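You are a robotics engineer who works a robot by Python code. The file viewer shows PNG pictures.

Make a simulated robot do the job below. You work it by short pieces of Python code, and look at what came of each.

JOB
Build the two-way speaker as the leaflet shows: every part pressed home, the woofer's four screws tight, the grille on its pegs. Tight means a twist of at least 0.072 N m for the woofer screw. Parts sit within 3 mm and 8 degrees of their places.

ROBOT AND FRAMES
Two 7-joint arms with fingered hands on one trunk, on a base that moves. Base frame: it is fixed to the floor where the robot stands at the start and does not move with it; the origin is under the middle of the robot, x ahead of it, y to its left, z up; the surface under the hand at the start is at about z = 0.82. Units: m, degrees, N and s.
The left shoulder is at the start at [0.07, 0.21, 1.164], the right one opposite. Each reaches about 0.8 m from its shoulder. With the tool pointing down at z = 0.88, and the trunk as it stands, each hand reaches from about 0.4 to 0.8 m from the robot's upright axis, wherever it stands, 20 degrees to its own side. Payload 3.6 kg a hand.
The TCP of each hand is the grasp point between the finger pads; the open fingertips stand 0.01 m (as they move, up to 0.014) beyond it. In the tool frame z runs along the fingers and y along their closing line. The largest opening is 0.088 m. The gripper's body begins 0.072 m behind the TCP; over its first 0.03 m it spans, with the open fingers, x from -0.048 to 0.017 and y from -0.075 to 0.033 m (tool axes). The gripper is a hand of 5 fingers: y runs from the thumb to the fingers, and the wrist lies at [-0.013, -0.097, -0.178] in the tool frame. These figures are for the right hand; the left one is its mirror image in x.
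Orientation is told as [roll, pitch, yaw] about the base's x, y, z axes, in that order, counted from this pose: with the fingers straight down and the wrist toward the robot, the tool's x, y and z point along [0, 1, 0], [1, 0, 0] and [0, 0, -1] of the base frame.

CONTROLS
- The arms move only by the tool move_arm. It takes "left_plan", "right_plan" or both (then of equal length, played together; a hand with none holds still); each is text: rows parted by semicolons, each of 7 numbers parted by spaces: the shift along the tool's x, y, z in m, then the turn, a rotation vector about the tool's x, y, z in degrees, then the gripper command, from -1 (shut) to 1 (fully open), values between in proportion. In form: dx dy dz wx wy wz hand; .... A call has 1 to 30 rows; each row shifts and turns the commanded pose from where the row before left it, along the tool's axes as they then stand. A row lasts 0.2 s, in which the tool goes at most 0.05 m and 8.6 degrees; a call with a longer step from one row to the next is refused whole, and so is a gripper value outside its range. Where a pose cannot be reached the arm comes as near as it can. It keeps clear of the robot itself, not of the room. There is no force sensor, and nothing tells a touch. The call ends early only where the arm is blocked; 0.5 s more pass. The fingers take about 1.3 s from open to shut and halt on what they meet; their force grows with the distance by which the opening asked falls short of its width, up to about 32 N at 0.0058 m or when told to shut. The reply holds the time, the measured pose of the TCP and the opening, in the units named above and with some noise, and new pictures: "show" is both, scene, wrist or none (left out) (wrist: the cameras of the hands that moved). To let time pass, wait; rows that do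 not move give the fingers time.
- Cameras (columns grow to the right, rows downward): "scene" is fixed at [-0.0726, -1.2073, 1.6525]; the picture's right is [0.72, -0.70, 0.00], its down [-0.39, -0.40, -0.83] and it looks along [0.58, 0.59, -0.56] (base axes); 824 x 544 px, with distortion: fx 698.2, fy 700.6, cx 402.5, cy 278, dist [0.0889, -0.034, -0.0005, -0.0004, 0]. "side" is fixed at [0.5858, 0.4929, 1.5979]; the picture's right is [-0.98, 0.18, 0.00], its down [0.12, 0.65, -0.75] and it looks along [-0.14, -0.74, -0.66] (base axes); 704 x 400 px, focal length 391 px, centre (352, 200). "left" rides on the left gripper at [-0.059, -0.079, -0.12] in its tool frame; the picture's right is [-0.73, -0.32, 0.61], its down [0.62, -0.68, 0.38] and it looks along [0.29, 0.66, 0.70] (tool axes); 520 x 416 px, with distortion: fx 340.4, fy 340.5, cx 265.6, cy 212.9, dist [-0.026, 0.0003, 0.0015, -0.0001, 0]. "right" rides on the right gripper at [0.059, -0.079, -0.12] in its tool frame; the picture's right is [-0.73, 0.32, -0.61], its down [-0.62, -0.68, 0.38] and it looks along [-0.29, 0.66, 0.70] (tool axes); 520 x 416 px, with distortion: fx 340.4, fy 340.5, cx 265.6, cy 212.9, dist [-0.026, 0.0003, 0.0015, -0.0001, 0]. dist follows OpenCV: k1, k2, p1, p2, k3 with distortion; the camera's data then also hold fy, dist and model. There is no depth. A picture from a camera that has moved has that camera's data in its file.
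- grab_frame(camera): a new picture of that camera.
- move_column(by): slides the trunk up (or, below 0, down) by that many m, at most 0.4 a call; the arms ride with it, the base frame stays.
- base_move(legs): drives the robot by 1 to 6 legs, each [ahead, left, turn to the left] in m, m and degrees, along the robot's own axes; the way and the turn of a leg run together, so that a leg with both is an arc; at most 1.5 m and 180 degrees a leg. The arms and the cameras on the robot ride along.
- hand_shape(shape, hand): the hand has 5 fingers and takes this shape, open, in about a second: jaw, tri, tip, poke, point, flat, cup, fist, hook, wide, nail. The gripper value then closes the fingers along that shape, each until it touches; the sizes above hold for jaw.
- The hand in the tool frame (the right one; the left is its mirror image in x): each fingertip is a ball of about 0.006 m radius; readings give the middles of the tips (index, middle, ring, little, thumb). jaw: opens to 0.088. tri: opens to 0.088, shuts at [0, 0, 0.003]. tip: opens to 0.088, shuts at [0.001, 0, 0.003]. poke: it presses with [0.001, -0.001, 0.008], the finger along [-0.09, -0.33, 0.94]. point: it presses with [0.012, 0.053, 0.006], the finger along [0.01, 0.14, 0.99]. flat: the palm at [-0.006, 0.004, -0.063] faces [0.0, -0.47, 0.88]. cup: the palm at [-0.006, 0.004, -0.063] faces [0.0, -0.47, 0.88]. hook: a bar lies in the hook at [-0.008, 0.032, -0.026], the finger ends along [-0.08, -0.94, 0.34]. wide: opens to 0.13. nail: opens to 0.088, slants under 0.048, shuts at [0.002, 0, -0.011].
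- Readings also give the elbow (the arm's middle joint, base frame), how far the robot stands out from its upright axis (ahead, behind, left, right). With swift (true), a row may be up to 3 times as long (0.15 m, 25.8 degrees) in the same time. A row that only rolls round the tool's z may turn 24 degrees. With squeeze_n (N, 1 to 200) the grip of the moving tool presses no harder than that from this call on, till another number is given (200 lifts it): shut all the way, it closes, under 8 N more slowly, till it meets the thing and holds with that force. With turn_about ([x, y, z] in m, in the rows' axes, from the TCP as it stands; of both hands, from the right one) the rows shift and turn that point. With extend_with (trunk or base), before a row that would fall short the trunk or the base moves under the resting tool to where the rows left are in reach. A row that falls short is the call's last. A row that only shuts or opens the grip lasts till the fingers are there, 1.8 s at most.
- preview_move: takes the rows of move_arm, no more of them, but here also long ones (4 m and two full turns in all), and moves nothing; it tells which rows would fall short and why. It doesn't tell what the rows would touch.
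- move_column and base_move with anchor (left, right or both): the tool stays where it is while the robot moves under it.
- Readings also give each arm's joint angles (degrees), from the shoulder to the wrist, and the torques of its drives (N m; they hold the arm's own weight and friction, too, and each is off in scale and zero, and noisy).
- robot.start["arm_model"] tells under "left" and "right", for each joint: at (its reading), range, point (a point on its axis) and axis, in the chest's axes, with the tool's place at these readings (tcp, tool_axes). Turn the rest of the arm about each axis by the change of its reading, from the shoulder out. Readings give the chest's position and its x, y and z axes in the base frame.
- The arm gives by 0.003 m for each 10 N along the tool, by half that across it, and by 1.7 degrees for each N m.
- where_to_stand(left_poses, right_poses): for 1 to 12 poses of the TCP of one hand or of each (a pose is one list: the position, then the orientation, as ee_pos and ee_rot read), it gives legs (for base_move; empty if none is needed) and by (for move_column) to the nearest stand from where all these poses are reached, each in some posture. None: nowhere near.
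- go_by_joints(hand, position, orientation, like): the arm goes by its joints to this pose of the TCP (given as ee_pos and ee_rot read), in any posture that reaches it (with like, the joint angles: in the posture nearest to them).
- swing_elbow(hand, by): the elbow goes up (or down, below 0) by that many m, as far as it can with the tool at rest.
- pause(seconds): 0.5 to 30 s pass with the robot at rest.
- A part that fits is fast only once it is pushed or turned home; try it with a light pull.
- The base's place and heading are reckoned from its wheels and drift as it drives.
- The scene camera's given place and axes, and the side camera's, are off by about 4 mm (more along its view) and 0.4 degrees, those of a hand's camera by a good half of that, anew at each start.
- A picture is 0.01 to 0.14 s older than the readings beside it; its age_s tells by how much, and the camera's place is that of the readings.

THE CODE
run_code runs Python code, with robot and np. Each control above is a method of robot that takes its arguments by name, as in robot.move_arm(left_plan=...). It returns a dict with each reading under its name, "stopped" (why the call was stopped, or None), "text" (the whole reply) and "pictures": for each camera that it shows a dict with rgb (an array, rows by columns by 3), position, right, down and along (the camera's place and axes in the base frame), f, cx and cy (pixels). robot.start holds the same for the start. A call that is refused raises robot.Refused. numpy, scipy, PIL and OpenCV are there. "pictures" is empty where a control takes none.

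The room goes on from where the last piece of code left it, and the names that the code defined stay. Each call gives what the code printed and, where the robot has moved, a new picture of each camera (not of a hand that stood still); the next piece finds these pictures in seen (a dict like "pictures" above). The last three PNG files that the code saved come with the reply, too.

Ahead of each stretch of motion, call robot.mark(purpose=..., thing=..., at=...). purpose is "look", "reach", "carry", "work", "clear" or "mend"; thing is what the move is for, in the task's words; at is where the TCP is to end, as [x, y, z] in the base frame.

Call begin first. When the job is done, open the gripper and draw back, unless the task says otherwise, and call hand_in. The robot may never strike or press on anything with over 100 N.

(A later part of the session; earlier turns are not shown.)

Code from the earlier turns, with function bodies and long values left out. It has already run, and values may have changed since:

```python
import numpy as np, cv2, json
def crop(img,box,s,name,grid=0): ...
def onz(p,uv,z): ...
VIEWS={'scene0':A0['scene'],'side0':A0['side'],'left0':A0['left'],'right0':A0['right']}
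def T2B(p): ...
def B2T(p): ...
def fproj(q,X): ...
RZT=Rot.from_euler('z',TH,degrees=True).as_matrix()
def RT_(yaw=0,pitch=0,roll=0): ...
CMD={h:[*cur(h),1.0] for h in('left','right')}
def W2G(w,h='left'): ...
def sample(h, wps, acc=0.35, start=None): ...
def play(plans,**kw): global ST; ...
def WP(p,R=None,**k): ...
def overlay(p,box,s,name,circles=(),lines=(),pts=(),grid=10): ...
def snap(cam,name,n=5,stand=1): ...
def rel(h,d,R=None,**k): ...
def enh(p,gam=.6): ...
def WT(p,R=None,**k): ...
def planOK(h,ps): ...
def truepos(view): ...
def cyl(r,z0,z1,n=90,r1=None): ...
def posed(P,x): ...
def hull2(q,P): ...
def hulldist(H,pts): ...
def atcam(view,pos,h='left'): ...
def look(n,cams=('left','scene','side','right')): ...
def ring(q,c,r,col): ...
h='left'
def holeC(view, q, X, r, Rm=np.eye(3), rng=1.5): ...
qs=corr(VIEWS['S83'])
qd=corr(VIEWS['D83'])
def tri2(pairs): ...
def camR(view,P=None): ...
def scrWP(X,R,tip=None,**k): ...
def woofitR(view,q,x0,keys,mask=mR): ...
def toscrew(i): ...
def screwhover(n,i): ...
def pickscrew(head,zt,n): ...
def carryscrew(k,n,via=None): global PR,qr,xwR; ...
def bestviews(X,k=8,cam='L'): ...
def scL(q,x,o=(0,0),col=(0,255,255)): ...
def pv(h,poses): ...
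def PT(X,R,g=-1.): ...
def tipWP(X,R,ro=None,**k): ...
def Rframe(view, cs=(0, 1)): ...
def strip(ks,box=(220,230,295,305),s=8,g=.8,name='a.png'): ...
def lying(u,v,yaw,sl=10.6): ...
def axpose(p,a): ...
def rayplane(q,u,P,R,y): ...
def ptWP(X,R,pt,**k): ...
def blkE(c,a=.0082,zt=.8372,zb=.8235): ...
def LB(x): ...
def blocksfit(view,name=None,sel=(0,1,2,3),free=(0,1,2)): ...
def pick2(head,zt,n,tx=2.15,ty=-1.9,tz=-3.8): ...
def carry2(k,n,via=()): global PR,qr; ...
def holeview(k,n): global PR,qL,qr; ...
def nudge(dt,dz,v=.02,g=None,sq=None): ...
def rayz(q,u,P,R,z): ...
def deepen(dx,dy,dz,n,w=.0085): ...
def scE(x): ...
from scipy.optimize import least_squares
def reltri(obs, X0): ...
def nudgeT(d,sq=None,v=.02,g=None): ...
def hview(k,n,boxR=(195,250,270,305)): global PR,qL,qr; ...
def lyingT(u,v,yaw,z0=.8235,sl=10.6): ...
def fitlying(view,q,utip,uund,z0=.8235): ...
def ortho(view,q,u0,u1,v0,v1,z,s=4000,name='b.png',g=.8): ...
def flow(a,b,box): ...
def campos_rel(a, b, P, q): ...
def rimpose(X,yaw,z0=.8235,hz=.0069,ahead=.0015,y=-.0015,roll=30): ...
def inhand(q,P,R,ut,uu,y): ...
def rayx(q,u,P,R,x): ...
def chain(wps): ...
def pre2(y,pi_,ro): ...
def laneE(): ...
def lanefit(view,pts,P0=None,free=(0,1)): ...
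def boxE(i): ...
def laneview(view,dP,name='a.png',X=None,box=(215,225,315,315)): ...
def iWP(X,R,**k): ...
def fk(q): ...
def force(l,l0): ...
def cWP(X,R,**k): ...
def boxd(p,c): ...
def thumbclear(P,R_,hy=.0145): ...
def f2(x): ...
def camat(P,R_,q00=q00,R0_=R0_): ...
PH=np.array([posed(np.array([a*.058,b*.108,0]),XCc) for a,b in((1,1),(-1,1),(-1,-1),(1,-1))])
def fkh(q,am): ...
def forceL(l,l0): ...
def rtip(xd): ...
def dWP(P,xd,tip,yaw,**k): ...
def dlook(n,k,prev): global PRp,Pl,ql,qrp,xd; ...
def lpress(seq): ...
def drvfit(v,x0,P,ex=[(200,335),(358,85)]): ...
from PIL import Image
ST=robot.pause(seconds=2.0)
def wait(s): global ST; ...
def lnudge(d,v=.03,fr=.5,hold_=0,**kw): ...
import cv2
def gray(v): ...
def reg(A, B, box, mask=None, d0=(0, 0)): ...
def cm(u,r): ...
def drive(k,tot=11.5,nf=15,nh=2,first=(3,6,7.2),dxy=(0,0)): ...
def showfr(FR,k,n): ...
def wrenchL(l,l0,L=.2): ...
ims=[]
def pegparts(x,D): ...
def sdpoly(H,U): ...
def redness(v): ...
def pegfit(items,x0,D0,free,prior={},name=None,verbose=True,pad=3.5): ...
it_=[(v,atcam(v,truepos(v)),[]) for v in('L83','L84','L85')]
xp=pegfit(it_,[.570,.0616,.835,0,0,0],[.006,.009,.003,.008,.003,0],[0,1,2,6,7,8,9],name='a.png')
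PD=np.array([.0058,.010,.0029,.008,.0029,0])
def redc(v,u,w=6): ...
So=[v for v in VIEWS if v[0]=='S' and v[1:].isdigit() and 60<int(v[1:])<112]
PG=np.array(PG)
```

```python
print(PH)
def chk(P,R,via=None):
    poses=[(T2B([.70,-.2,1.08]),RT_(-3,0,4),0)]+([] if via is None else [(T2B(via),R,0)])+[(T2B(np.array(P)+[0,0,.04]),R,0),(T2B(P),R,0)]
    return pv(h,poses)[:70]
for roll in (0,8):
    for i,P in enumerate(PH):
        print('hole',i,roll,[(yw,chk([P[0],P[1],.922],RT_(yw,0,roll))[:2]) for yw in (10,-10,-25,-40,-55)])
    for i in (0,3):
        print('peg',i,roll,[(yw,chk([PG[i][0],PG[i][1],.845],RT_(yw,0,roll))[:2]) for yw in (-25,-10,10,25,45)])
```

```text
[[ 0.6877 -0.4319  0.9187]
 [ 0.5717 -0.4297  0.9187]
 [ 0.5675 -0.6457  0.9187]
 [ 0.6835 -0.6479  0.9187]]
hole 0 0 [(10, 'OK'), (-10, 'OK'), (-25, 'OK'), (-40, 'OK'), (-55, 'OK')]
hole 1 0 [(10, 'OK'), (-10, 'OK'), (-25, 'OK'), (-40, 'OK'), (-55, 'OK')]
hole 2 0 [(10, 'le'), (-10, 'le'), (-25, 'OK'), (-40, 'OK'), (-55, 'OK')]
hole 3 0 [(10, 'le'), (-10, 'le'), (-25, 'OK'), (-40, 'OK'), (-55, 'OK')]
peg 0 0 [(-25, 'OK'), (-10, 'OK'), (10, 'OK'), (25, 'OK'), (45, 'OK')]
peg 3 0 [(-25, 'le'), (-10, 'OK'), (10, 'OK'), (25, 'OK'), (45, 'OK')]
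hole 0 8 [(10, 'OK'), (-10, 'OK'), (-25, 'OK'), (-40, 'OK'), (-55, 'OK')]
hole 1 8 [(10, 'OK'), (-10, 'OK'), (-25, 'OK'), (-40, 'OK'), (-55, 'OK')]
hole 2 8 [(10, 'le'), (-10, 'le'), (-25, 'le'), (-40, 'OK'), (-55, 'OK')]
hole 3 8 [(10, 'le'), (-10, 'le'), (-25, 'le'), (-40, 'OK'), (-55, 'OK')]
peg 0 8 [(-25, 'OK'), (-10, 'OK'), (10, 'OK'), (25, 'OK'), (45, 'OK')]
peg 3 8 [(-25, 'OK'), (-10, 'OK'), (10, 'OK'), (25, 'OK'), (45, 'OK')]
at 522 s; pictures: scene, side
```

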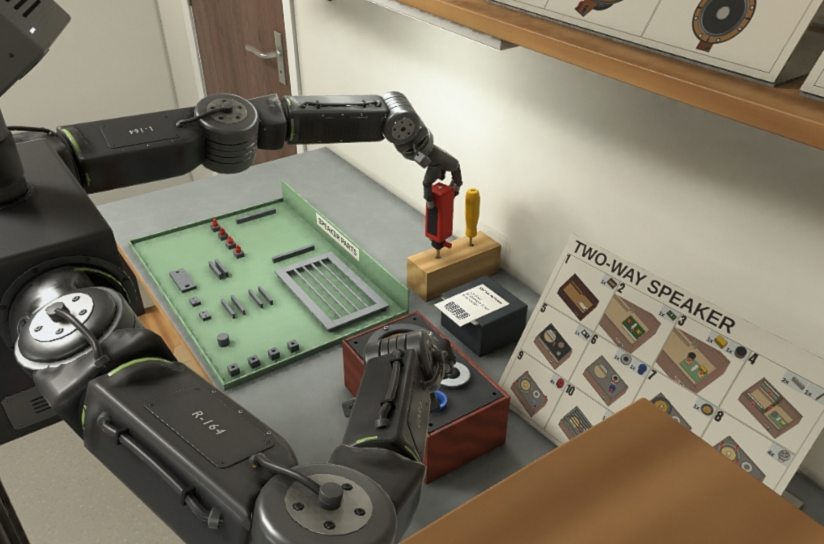

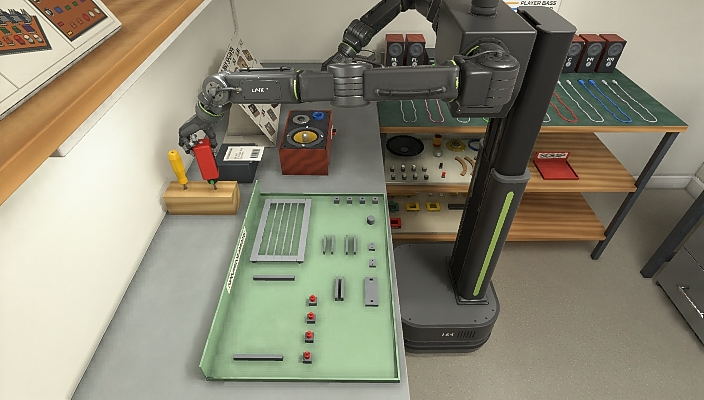

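```python
robot.mark(purpose='clear',thing='power driver',at=list(CMD[h][0]+[0,0,.05]))
g64=W2G(.062); a=CMD[h]; st=(a[0]-[0,0,.001],a[1],-1.)
RP=RT_(5,0,0); GP=W2G(.030); ZP=.846
st2=(st[0],st[1],g64)
ps2=sample(h,[dict(p=st[0]+[0,0,.056],v=.12,b=.012),WP([.80,-.215,1.075],b=.03,g=W2G(.058)),WT([PG[0][0]+.012,PG[0][1]-.015,.91],RP,g=GP,b=.03,v=.24),WT([PG[0][0],PG[0][1]+.001,ZP+.024],RP,g=GP,v=.12)],start=st2,acc=.4)
ps=[st,st2]+ps2; print(len(ps))
if planOK(h,ps):
    play({h:[st,st2]})
    robot.mark(purpose='reach',thing='first red peg',at=list(ps2[-1][0]))
    play({h:ps2}); look(213,('left','scene','side'))
```

```text
18
TEXT: ["left joints allow a turn about the tool's z of: [0.0, -20.0]"]
left t 523.9 T [ 0.8698 -0.256   1.0213] rpy [ 3.9  0.2 -3.4] err mm [ 4.5 -0.1 -1.1] deg [-0.2  0.4  0.1] w 0.0636 chest 1.2345 
   q [90.1, 5.6, -109.8, 20.0, 97.2, -47.8, 12.9] 
   tq [23.91, 0.03, 1.27, -1.42, -0.11, 0.53, 0.1] stopped None
TEXT: ["left joints allow a turn about the tool's z of: [0.0, 0.0]"]
left t 527.6 T [0.5731 0.0699 0.8668] rpy [-0.3  0.1  4.9] err mm [ 3.5  1.3 -2.9] deg [-0.3  0.1 -0.1] w 0.0305 chest 1.2299 
   q [92.9, 82.1, -128.5, 91.9, 64.2, -20.0, 35.1] 
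   tq [9.54, -1.23, 4.07, -0.26, -0.09, 0.51, 0.07] stopped None
L213 tool by cam pose [0.5714 0.0687 0.8665] minus cmd [ 1.8  0.1 -3.2] [-0.19  0.06 -0.08]
at 528 s; pictures: scene, left, side
```

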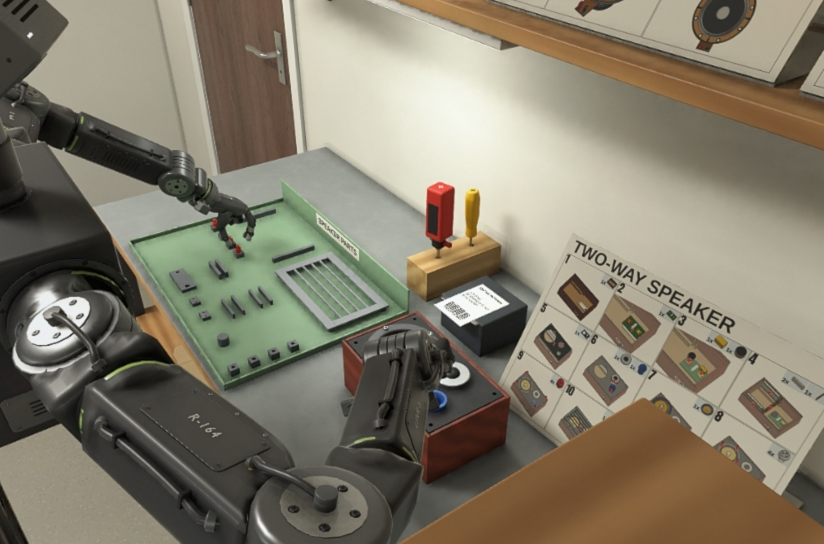

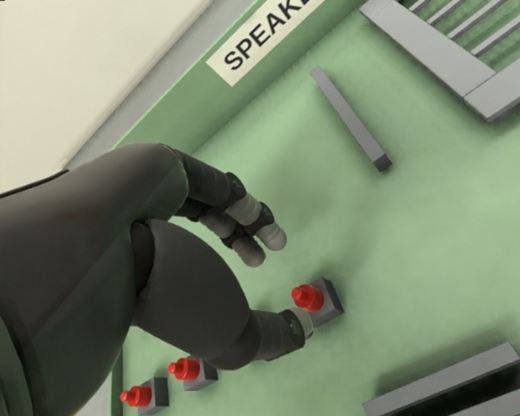

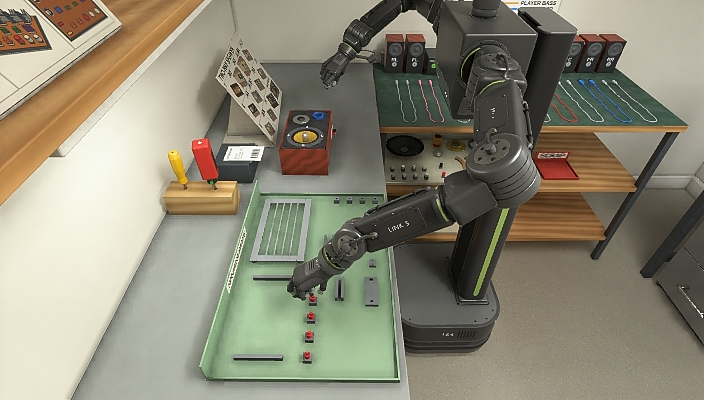

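```python
P=truepos('L213'); q=atcam('L213',P); print(P,ST['left_fingertips'])
out={}
for z0 in (.833,.837):
    for i in (0,2,3):
        u=redc('L213',[(308,297),None,(186,369),(137,396)][i],14); X=B2T(onz(q,u,z0+.007))
        out[z0,i]=pegfit([('L213',q,[])],[X[0],X[1],z0,0,0,0],PD,[0,1],name='abxc'[i]+'.png' if z0>.835 and i!=2 else None)
    print(z0,np.linalg.norm(out[z0,0][:2]-out[z0,3][:2]),np.linalg.norm(out[z0,0][:2]-out[z0,2][:2]))
```

```text
[0.5721 0.0685 0.8668] [[-0.0073, 0.0208, 0.0028], [0.0072, 0.0208, 0.0041], [0.0216, -0.0057, -0.046], [0.0309, -0.0071, -0.0514], [0.0003, -0.0213, 0.0019]]
peg [0.5694 0.0697 0.833 ] [0. 0. 0.] [ 5.8 10.   2.9  8.   2.9  0. ] rms 0.091 sd [0.05 0.05]
peg [0.5702 0.1611 0.833 ] [0. 0. 0.] [ 5.8 10.   2.9  8.   2.9  0. ] rms 0.095 sd [0.06 0.09]
peg [0.5708 0.2073 0.833 ] [0. 0. 0.] [ 5.8 10.   2.9  8.   2.9  0. ] rms 0.086 sd [0.06 0.11]
0.833 0.1376121835032761 0.09139060825938342
peg [0.5675 0.0678 0.837 ] [0. 0. 0.] [ 5.8 10.   2.9  8.   2.9  0. ] rms 0.132 sd [0.06 0.06]
peg [0.5683 0.1567 0.837 ] [0. 0. 0.] [ 5.8 10.   2.9  8.   2.9  0. ] rms 0.131 sd [0.07 0.11]
peg [0.5689 0.2017 0.837 ] [0. 0. 0.] [ 5.8 10.   2.9  8.   2.9  0. ] rms 0.112 sd [0.06 0.12]
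0.837 0.13385213312366623 0.08887575072926597
at 528 s; pictures: a.png, c.png
```

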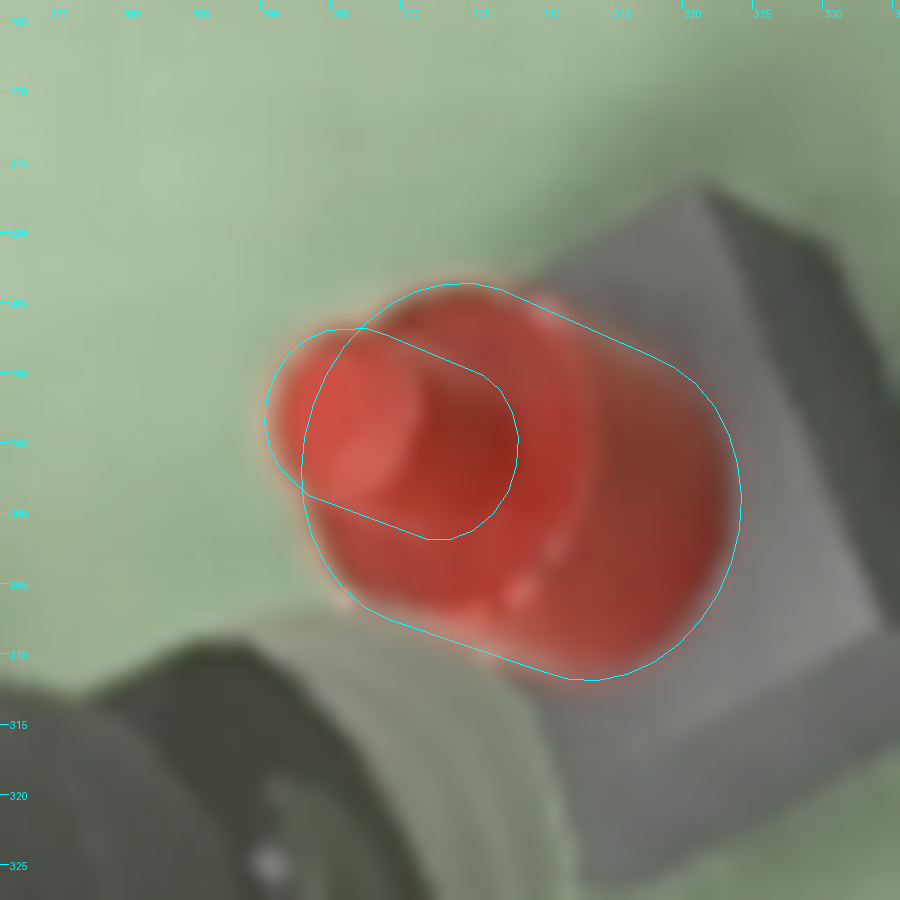

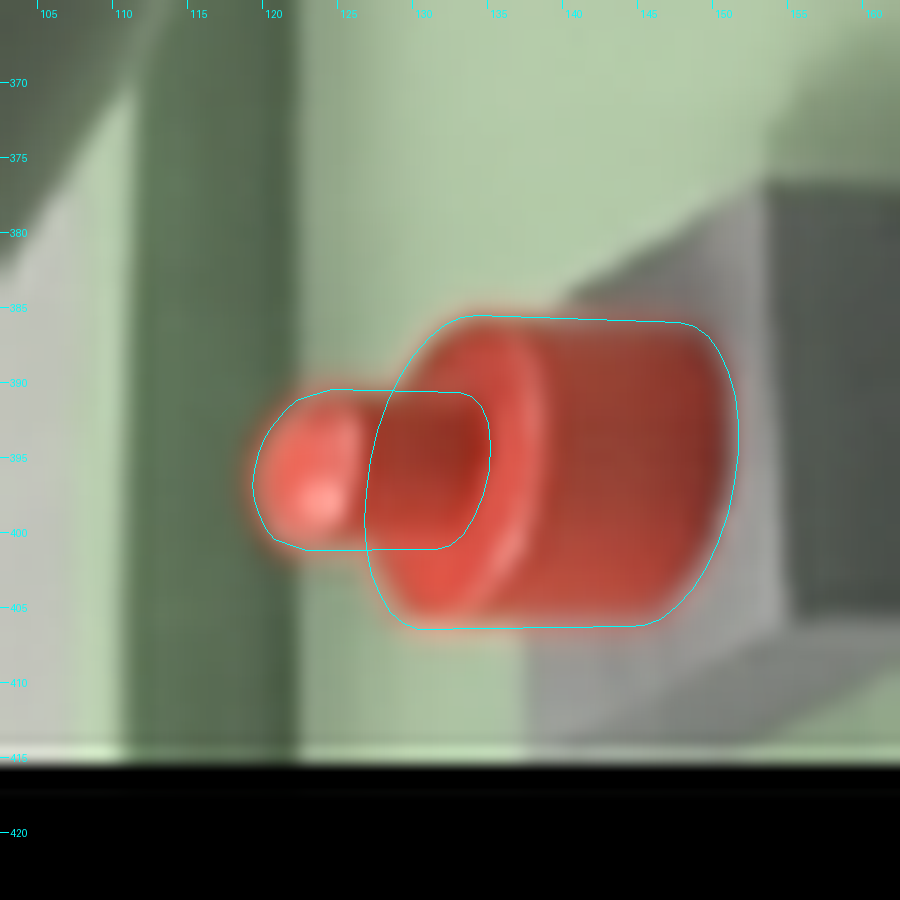

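```python
x0=[.5681,.0684,.8358,0,0,0]
xp=pegfit([('L213',q,[])],x0,PD,[0,1,6,7,8,9]); x3=pegfit([('L213',q,[])],[.5695,.2034,.8358,0,0,0],PD,[0,1,6,7,8,9])
PD[:4]=(xp[6:10]+x3[6:10])/2; print(PD)
PGL=np.array([xp[:3]+(x3[:3]-xp[:3])*i/3 for i in range(4)]); print(PGL)
def graspd(P,X,R): return X+[0,0,.0075+.0033]-B2T(R@np.array([0,.001,0]))-P
d=graspd(P,xp[:3],CMD[h][1]); print(d*1000)
robot.mark(purpose='reach',thing='first red peg',at=list(CMD[h][0]+T2B(d)))
ps=sample(h,[rel(h,d*[1,1,.3],v=.06,b=.004),rel(h,d,v=.05,g=W2G(.024))]); play({h:ps})
look(214,('left',)); P=truepos('L214'); q=atcam('L214',P); print(P,ST['left_fingertips'])
xp=pegfit([('L214',q,[])],xp,PD,[0,1,2],prior={2:(.8358,.001)},name='a.png'); print(graspd(P,xp[:3],CMD[h][1])*1000)
```

```text
peg [0.5683 0.0686 0.8358] [0. 0. 0.] [5.7 9.2 2.9 7.9 2.9 0. ] rms 0.086 sd [0.08 0.08 0.06 0.32 0.22 0.46]
peg [0.5696 0.2037 0.8358] [0. 0. 0.] [5.7 9.4 2.7 8.4 2.9 0. ] rms 0.081 sd [0.07 0.17 0.07 0.22 0.1  0.23]
[0.0057 0.0093 0.0028 0.0082 0.0029 0.    ]
[[0.5683 0.0686 0.8358]
 [0.5687 0.1136 0.8358]
 [0.5691 0.1587 0.8358]
 [0.5696 0.2037 0.8358]]
[ -4.8379   0.0058 -20.2062]
TEXT: ["left joints allow a turn about the tool's z of: [0.0, 0.0]"]
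left t 529.4 T [0.5674 0.0688 0.8466] rpy [-0.2  0.   4.9] err mm [ 2.6  0.2 -2.9] deg [-0.2 -0.  -0.1] w 0.0223 chest 1.2299 
   q [88.5, 80.5, -128.1, 90.6, 57.9, -16.7, 42.2] 
   tq [9.6, -0.39, 4.25, -0.19, -0.12, 0.36, 0.12] stopped None
L214 tool by cam pose [0.5676 0.0684 0.8457] minus cmd [ 2.8 -0.2 -3.8] [ 0.03  0.13 -0.15]
[0.5674 0.0678 0.8463] [[-0.0077, 0.0187, 0.0044], [0.0069, 0.018, 0.0035], [0.0216, -0.0057, -0.046], [0.0309, -0.0071, -0.0514], [0.0003, -0.0185, 0.0027]]
peg [0.568  0.0697 0.8356] [0. 0. 0.] [5.7 9.3 2.8 8.2 2.9 0. ] rms 0.096 sd [0.27 0.25 0.46]
[-0.3475  1.7854  0.0894]
at 529 s; pictures: scene, left, side, a.png
```

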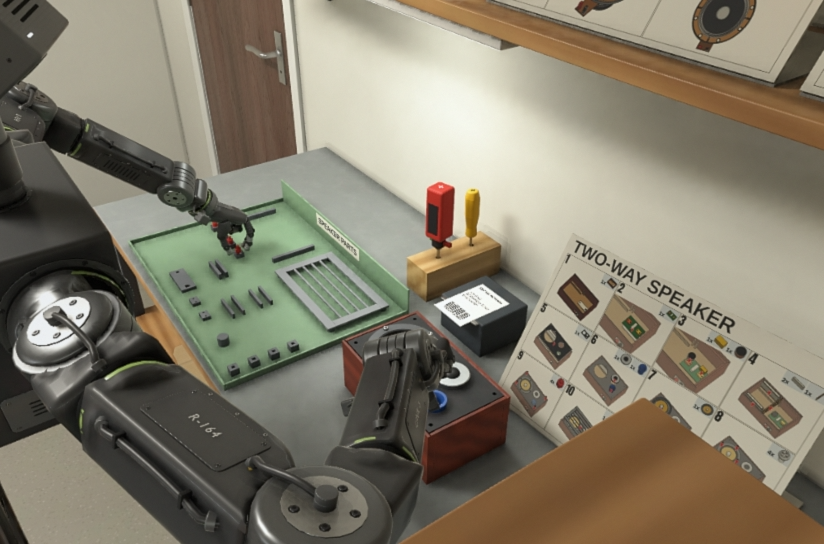

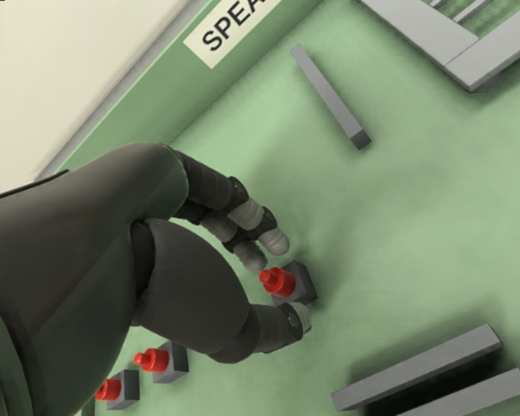

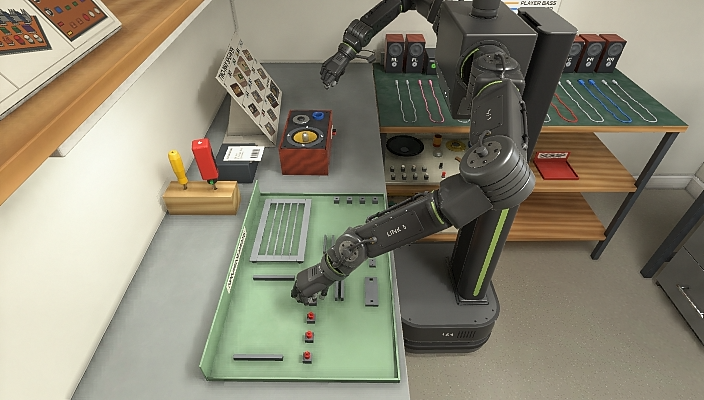

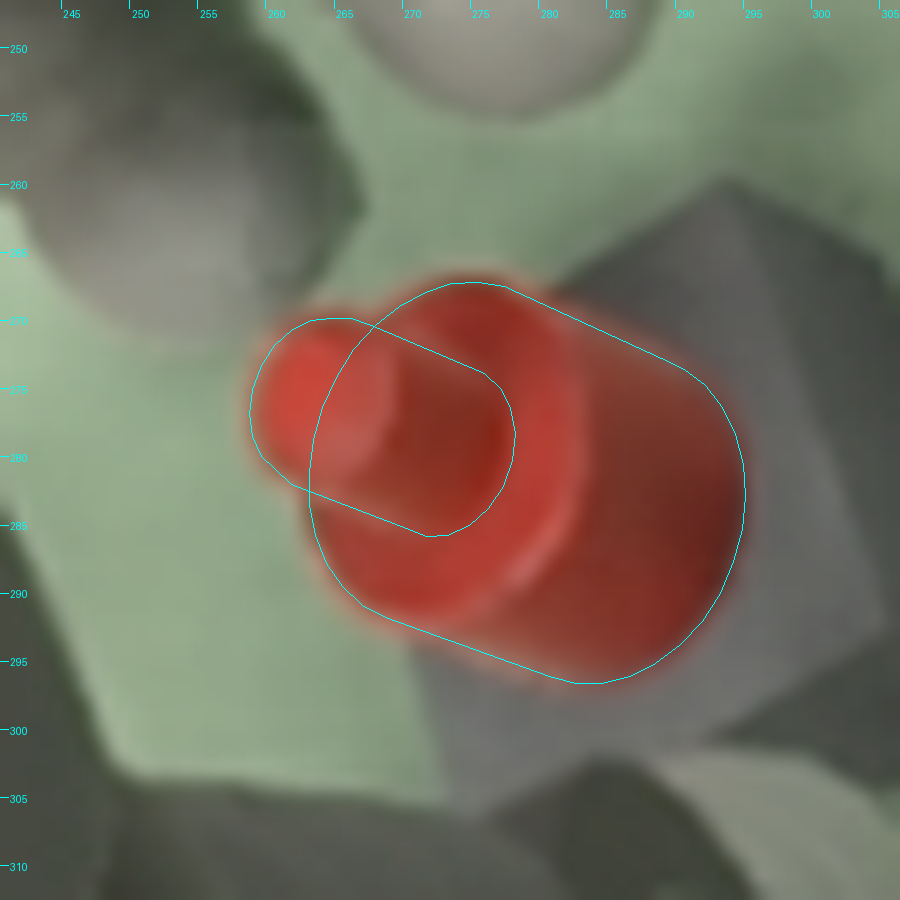

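```python
a=CMD[h]; p1=a[0]+T2B([-.0002,.0016,-.0004])
play({h:[(p1,a[1],a[2]),(p1,a[1],-1.)]},squeeze_n=9); print(np.array(ST['left_fingertips'])[[0,1,4]]*1000)
snap('left','L215c',n=3)
robot.mark(purpose='carry',thing='first red peg',at=list(p1+[0,0,.03]))
play({h:sample(h,[rel(h,[0,0,.014],v=.04),rel(h,[0,0,.03],v=.1)])}); print(np.array(ST['left_fingertips'])[[0,1,4]]*1000)
look(215,('left',))
Image.fromarray(np.hstack([enh(VIEWS[k_],.7)[235:330,230:325] for k_ in('L215c','L215')])).resize((1520,760),Image.LANCZOS).save('a.png')
```

```text
TEXT: ["left joints allow a turn about the tool's z of: [0.0, 0.0]"]
left t 531.1 T [0.5675 0.069  0.8455] rpy [-0.2  0.   4.9] err mm [ 2.9 -1.2 -3.6] deg [-0.2 -0.  -0.1] w 0.0023 chest 1.2299 
   q [88.6, 80.6, -128.2, 90.4, 58.4, -16.5, 41.6] 
   tq [9.58, 0.88, 3.47, -0.56, -0.04, 0.01, -0.01] stopped None
[[-8.3  5.   3.7]
 [ 6.8  9.   4.4]
 [ 0.  -9.2  1.4]]
L215c tool by cam pose [0.5678 0.0686 0.8455] minus cmd [ 3.2 -1.7 -3.6] [-0.07  0.07 -0.1 ]
TEXT: ["left joints allow a turn about the tool's z of: [0.0, 0.0]"]
left t 532.5 T [0.5685 0.0709 0.8746] rpy [-0.2  0.1  4.9] err mm [ 3.9  0.7 -4.5] deg [-0.2  0.1 -0.1] w 0.0037 chest 1.2299 
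   q [93.1, 84.2, -126.5, 94.0, 64.7, -22.1, 33.3] 
   tq [9.98, -0.43, 4.38, -0.18, -0.04, 0.52, 0.06] stopped None
[[-8.3  5.   3.7]
 [ 7.7  7.8  2.2]
 [-1.3 -9.8  1.9]]
L215 tool by cam pose [0.5662 0.0692 0.8764] minus cmd [ 1.6 -1.  -2.7] [-0.05  0.14 -0.15]
at 532 s; pictures: scene, left, side, a.png
```

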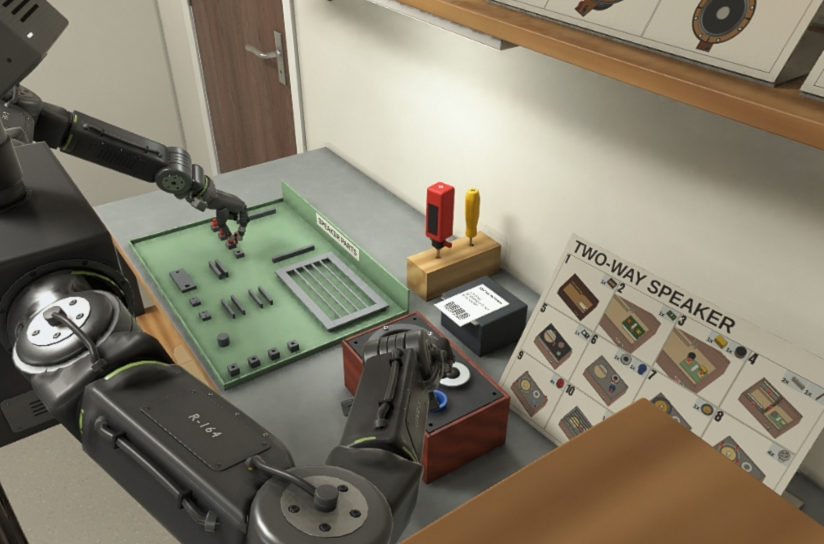

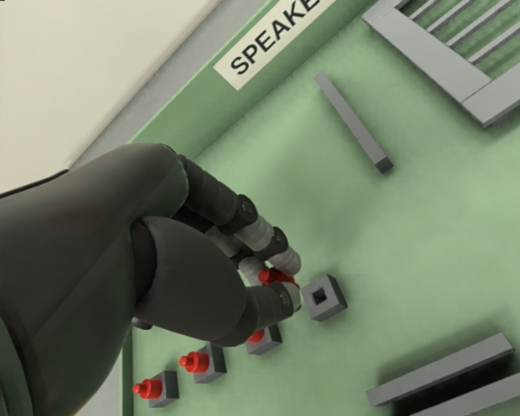

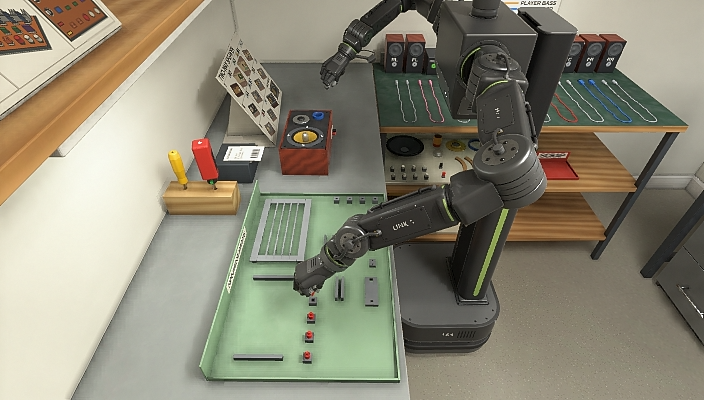

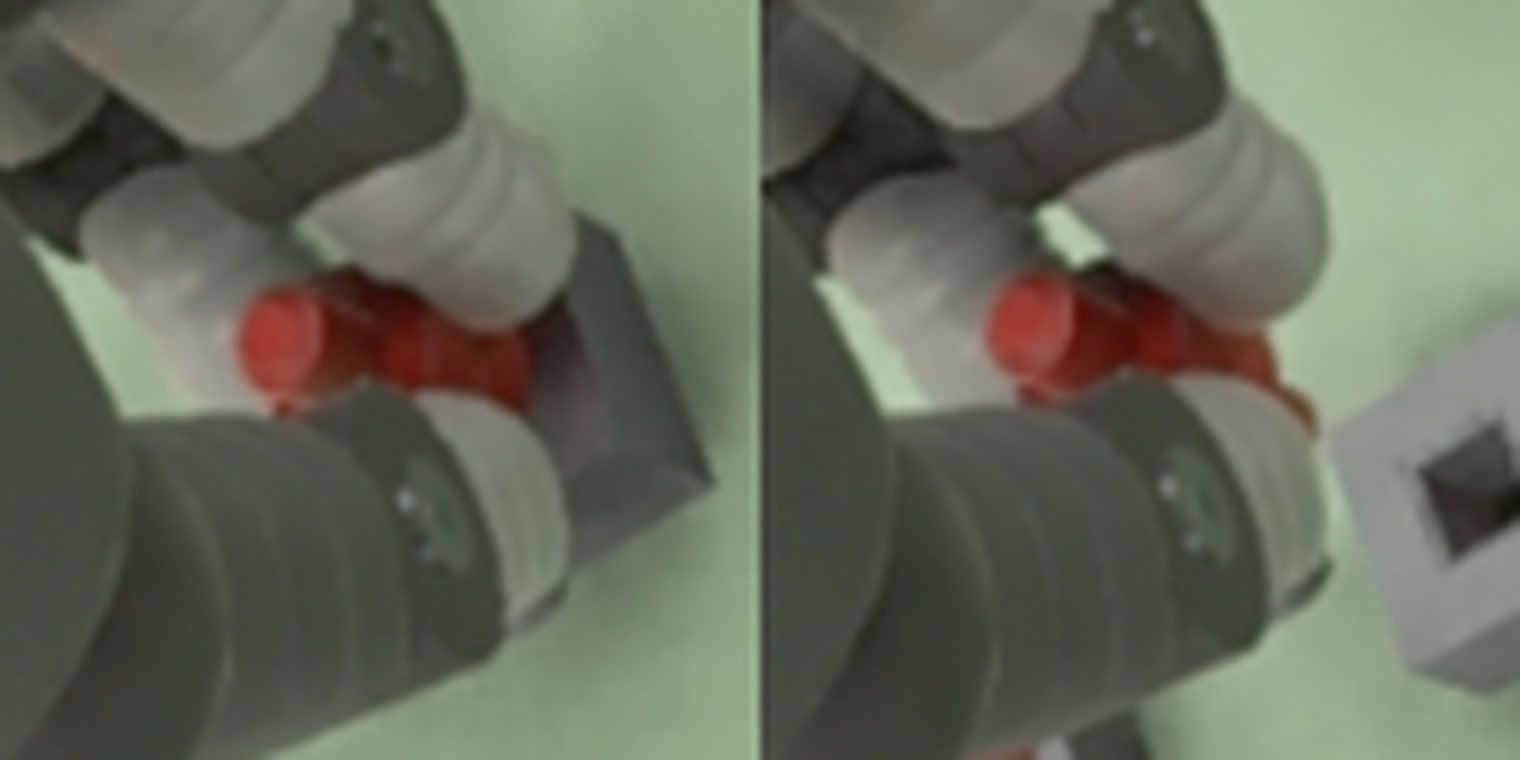

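```python
P=truepos('L215'); q=atcam('L215',P)
def redmask(v):
    # keep pixels that are red or background, drop the grey fingers' neighbourhood
    return []
xph=np.r_[P+(xp[:3]-truepos('L214'))+[0.0002,-.0016,.0004],0,0,0]; print(xph-np.r_[P,0,0,0])
PHO=B2T(RZT@np.eye(3)@np.zeros(3))
def pegto(i,yaw,dz=.0155,via=None,off=(0,0)):
    R=RT_(yaw,0,0); t=PH[i]+[off[0],off[1],0]-B2T(R@np.array([0,.0005,0]))+[0,0,.0100+dz]
    p0=B2T(CMD[h][0]); dv=np.r_[(p0-t)[:2],0]; dv/=np.linalg.norm(dv)
    wp=([] if via is None else [WT(via,b=.06,v=.24)])+[WT(t+dv*.09+[0,0,.02],R,b=.05,v=.24),WT(t+dv*.008+[0,0,.012],R,b=.01,v=.2),WT(t,R,v=.08)]
    return sample(h,wp,acc=.4)
ps=pegto(1,-15); print(len(ps))
if planOK(h,ps):
    robot.mark(purpose='carry',thing='first red peg to its corner hole',at=list(ps[-1][0]))
    play({h:ps}); look(216,('left','right'))
    P=truepos('L216'); q=atcam('L216',P); PRp,qrp=camR('R216')
    u=fproj(qrp,T2B(PH[1]+[0,0,.012]))[0].astype(int); overlay(enh(VIEWS['R216'],.7),(u[0]-25,u[1]-18,u[0]+30,u[1]+22),20,'b.png',grid=2)
    overlay(enh(VIEWS['L216'],.7),(250,255,340,325),12,'a.png',lines=[ring(q,PH[1],.003,(0,255,255))],grid=5)
```

```text
[ 0.0008  0.0003 -0.0103  0.      0.      0.    ]
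15
TEXT: ["left joints allow a turn about the tool's z of: [50.0, -110.0]"]
left t 536.7 T [ 0.576  -0.4293  0.9435] rpy [ -0.4  -0.2 -15.2] err mm [ 4.   0.7 -0.4] deg [-0.4 -0.1 -0.2] w 0.0022 chest 1.2297 
   q [86.3, 25.1, -106.7, 115.2, 40.0, -69.5, 88.6] 
   tq [16.81, 0.25, 4.57, 0.62, -0.45, 0.03, 0.05] stopped None
L216 tool by cam pose [ 0.574  -0.4293  0.9448] minus cmd [2.  0.7 0.9] [-0.17 -0.15 -0.27]
R216 tool by cam pose [ 0.5579 -0.6628  1.0019] minus cmd [-2.1  2.2  1.9] [-0.14 -0.27 -0.17]
at 537 s; pictures: scene, left, side, b.png, a.png
```

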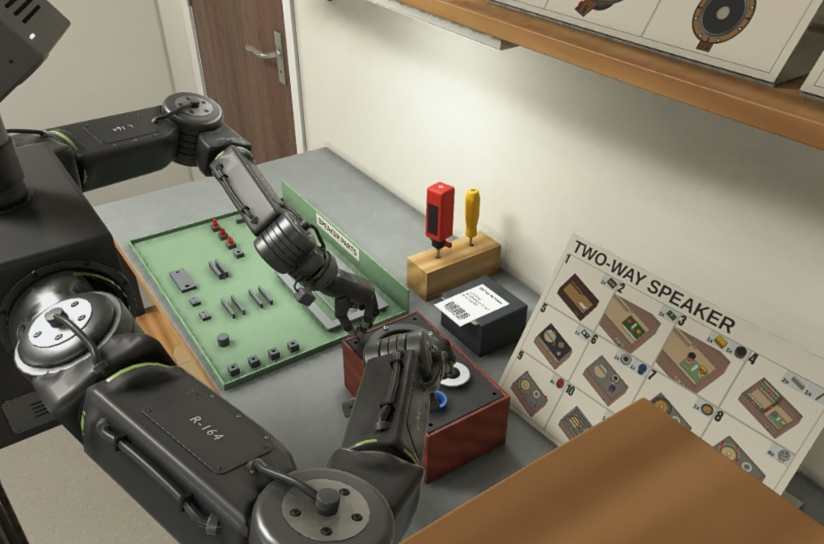

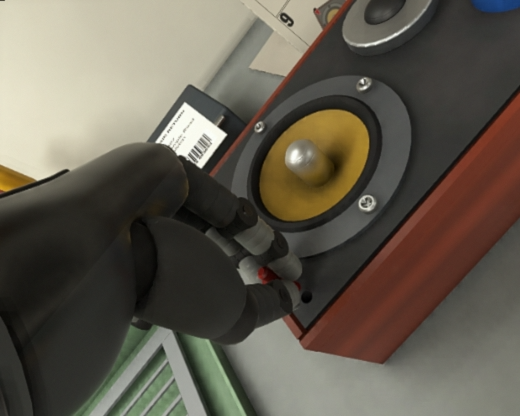

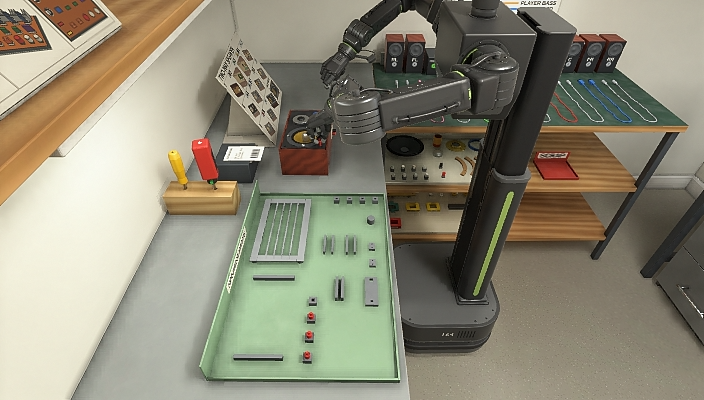

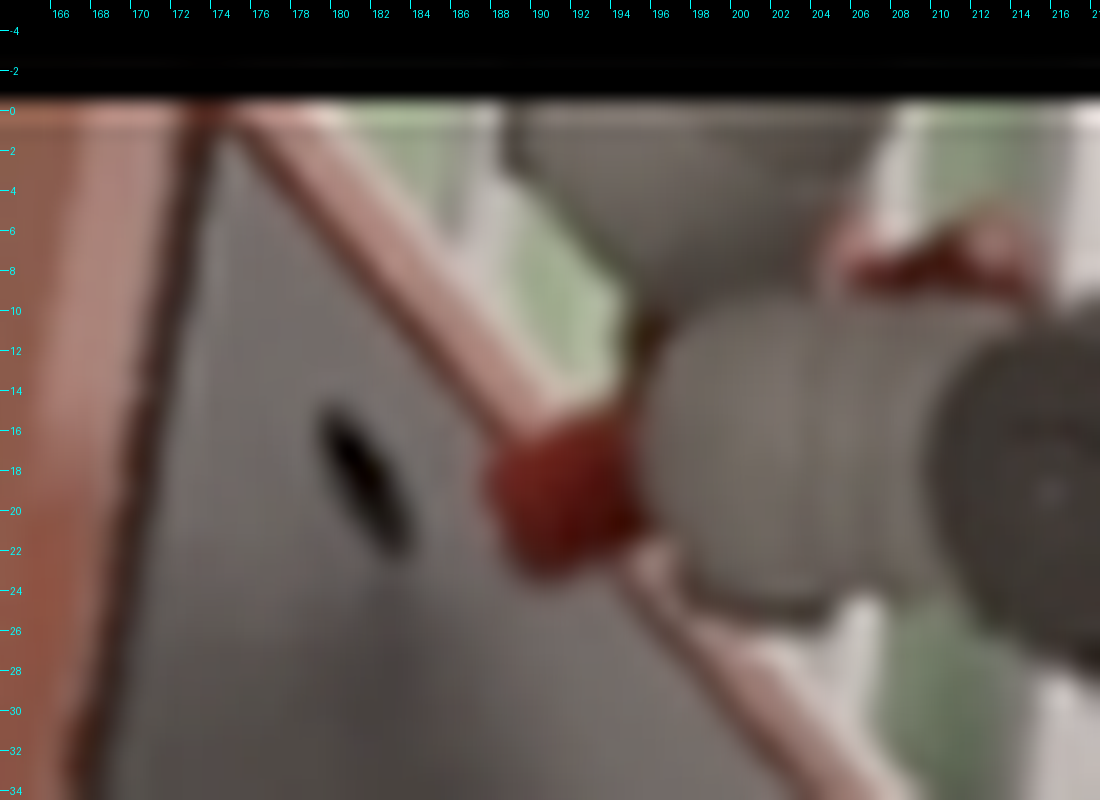

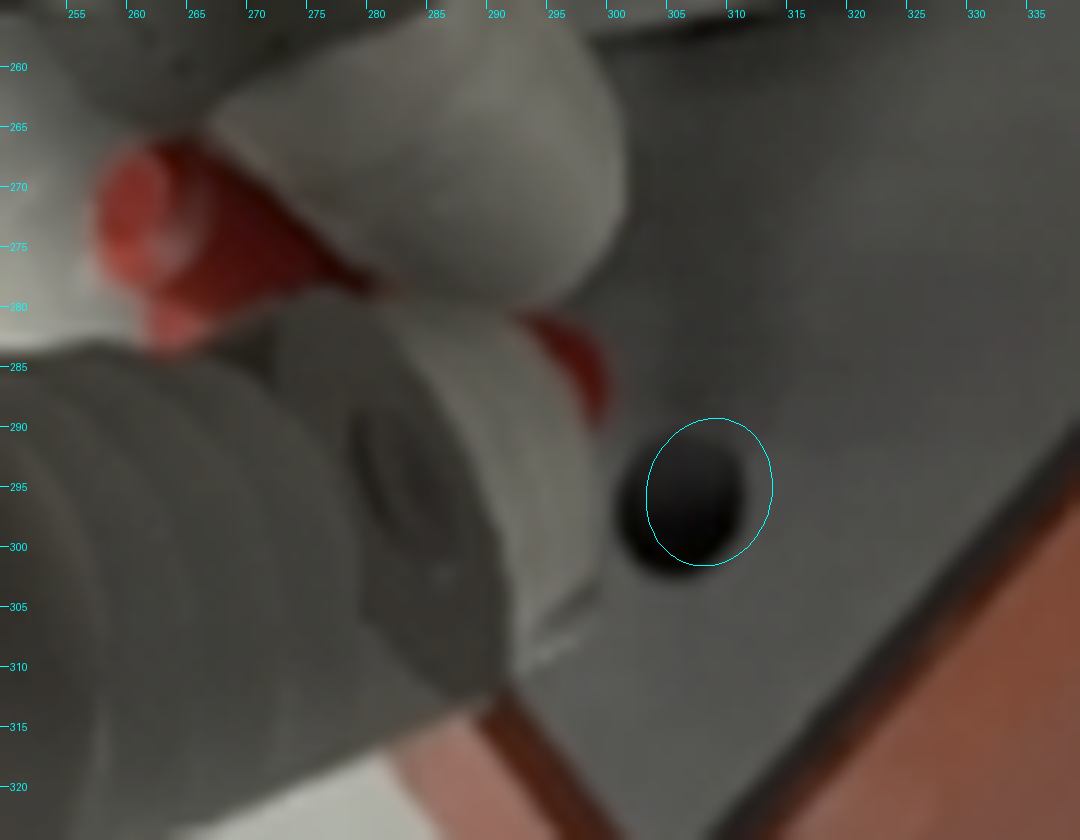

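```python
print(np.array(ST['left_fingertips'])[[0,1,4]]*1000, ST['left_elbow'])
def showpeg(x,D,n,hole=None):
    for v,qq,nm,s,w in(('L%d'%n,q,'a.png',16,32),('R%d'%n,qrp,'b.png',20,26)):
        Hs=[hull2(qq,p) for p in pegparts(x,D)]; c=np.vstack(Hs).mean(0).astype(int); L=[(np.vstack([H,H[:1]]),(0,255,255)) for H in Hs]
        if hole is not None: L.append(ring(qq,hole[0 if v[0]=='L' else 1],.003,(255,255,0)))
        overlay(enh(VIEWS[v],.6),(c[0]-w,c[1]-w+6,c[0]+w,c[1]+w-6),s,nm,lines=L,grid=2)
hL=holeC('L216',q,B2T(onz(q,(306.3,296.8),.9187)),.003); hR=holeC('R216',qrp,B2T(onz(qrp,(181.8,18.6),.9187)),.003); print(hL,hR,P)
PD2=PD.copy(); PD2[4:]=[.0029,.008]
x=np.r_[P+[0.0008,0,-.0103],0,0,0]
qr2=dict(qrp); qr2['position']=qrp['position']+T2B(hL-hR)   # same hole in both cameras
qrp=qr2
showpeg(x,PD2,216,(hL,hL))
```

```text
[[-7.   2.1  3. ]
 [ 8.1  8.6  4.2]
 [-1.6 -7.1  1.7]] [0.4374, -0.1873, 1.2044]
[ 0.5723 -0.4284  0.9187] [ 0.5754 -0.4241  0.9187] [ 0.5749 -0.4301  0.9443]
at 537 s; pictures: a.png, b.png
```

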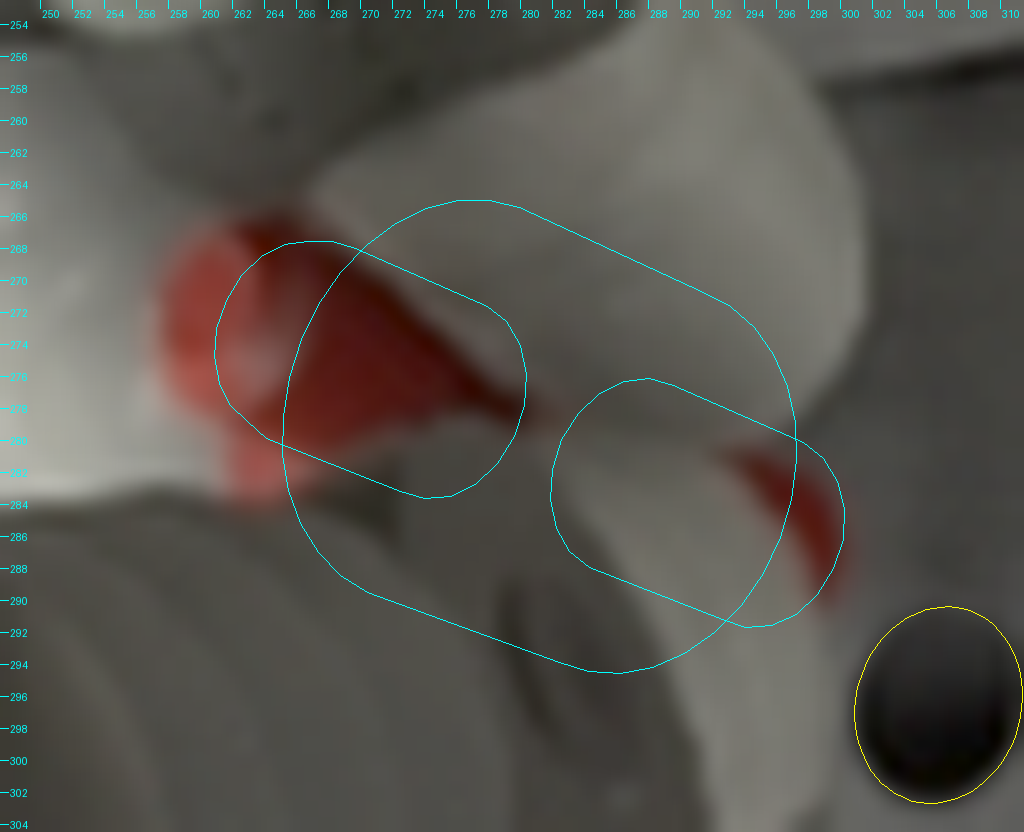

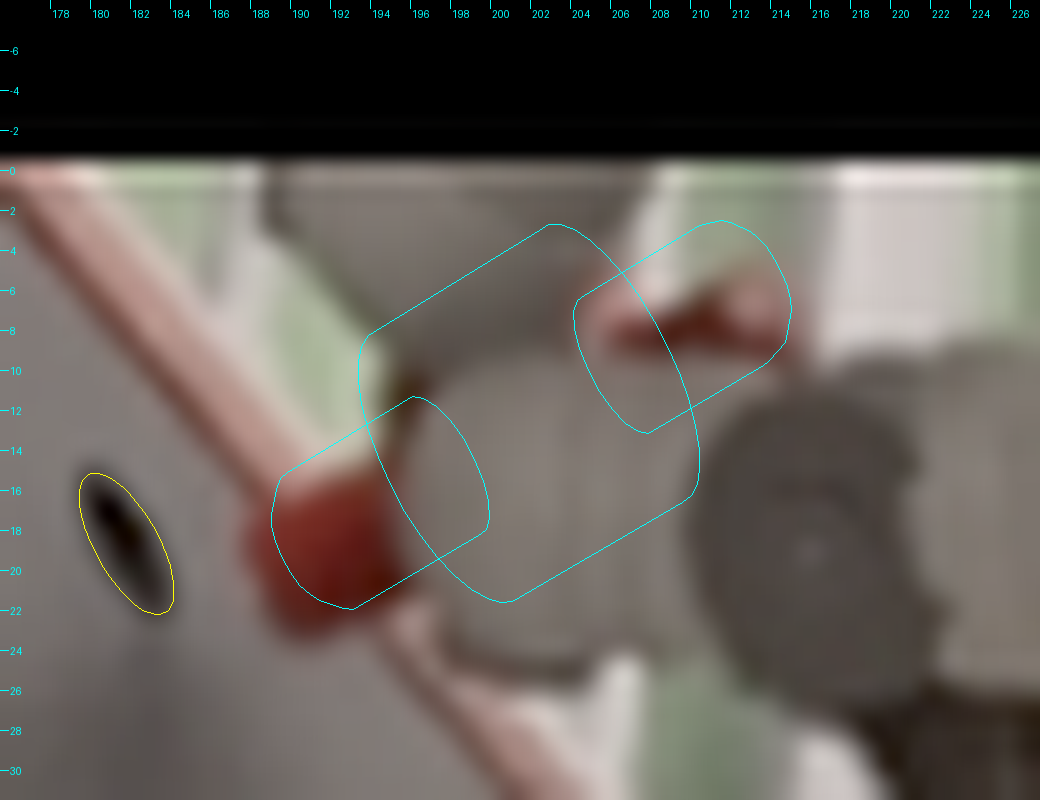

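```python
def pegpts(obs,x0,D,free=(0,1,2,3,4),prior={}):
    x=np.r_[x0[:6],D].astype(float); sc=np.array([.001]*3+[1]*3+[.001]*6); free=list(free)
    def f(y):
        z=x.copy(); z[free]=y; Pp=pegparts(z,z[6:])
        return np.concatenate([hulldist(hull2(qq,Pp[j]),np.array(U,float)) for qq,j,U in obs]+[np.array([(z[i]-m)/s_*.4 for i,(m,s_) in prior.items()])])
    jac=lambda y: np.array([(f(y+e)-f(y-e))/(2*e.sum()) for e in np.diag(sc[free]*.05)]).T
    s=least_squares(f,x[free],jac=jac,x_scale=sc[free],loss='soft_l1',f_scale=.5); x[free]=s.x
    print('peg',np.round(x[:3],4),np.round(x[3:6],1),np.round(x[6:]*1000,1),'res',np.round(f(s.x),1),'sd',np.round(np.sqrt(np.diag(np.linalg.pinv(s.jac.T@s.jac)))*.4/sc[free],2))
    return x
obs=[(q,1,[(257.3,272),(258.2,268.5),(258.5,277),(260.5,266.6)]),(q,0,[(261.3,281.5)]),(q,2,[(299.8,285),(300,288),(298,282.5),(295,281)]),
     (qrp,2,[(187.6,18.5),(188.5,21.5),(190.3,23.6),(192.5,23.1),(195,21.6),(189,16.5),(192,15.2),(194,14.3)]),(qrp,1,[(209,6.8),(212,5.2),(214,5.3),(215.3,7.5)]),(qrp,0,[(204.5,5.5)])]
x=pegpts(obs,x,PD2,free=(0,1,2,3,4,11),prior={11:(.008,.001)}); showpeg(x,x[6:],216,(hL,hL))
tipP=posed(np.array([0,0,-x[11]]),x); print('tip-hole',(tipP-hL)*1000,'base-TCP',(x[:3]-P)*1000)
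```

```text
peg [ 0.5779 -0.4286  0.9329] [0.1 4.7 0. ] [ 5.7  9.3  2.8  8.2  2.9 10.1] res [-0.4  0.1  0.   0.1  0.7  0.1  0.1  0.  -0.   0.  -0.2  0.2 -0.1 -0.4  0.  -0.1 -0.2  0.1  0.3  0.2 -0.5 -0.6  0.9] sd [0.14 0.13 0.29 0.71 0.88 0.4 ]
tip-hole [ 4.6708 -0.1223  4.0988] base-TCP [  2.9637   1.5346 -11.4188]
at 537 s; pictures: a.png, b.png
```

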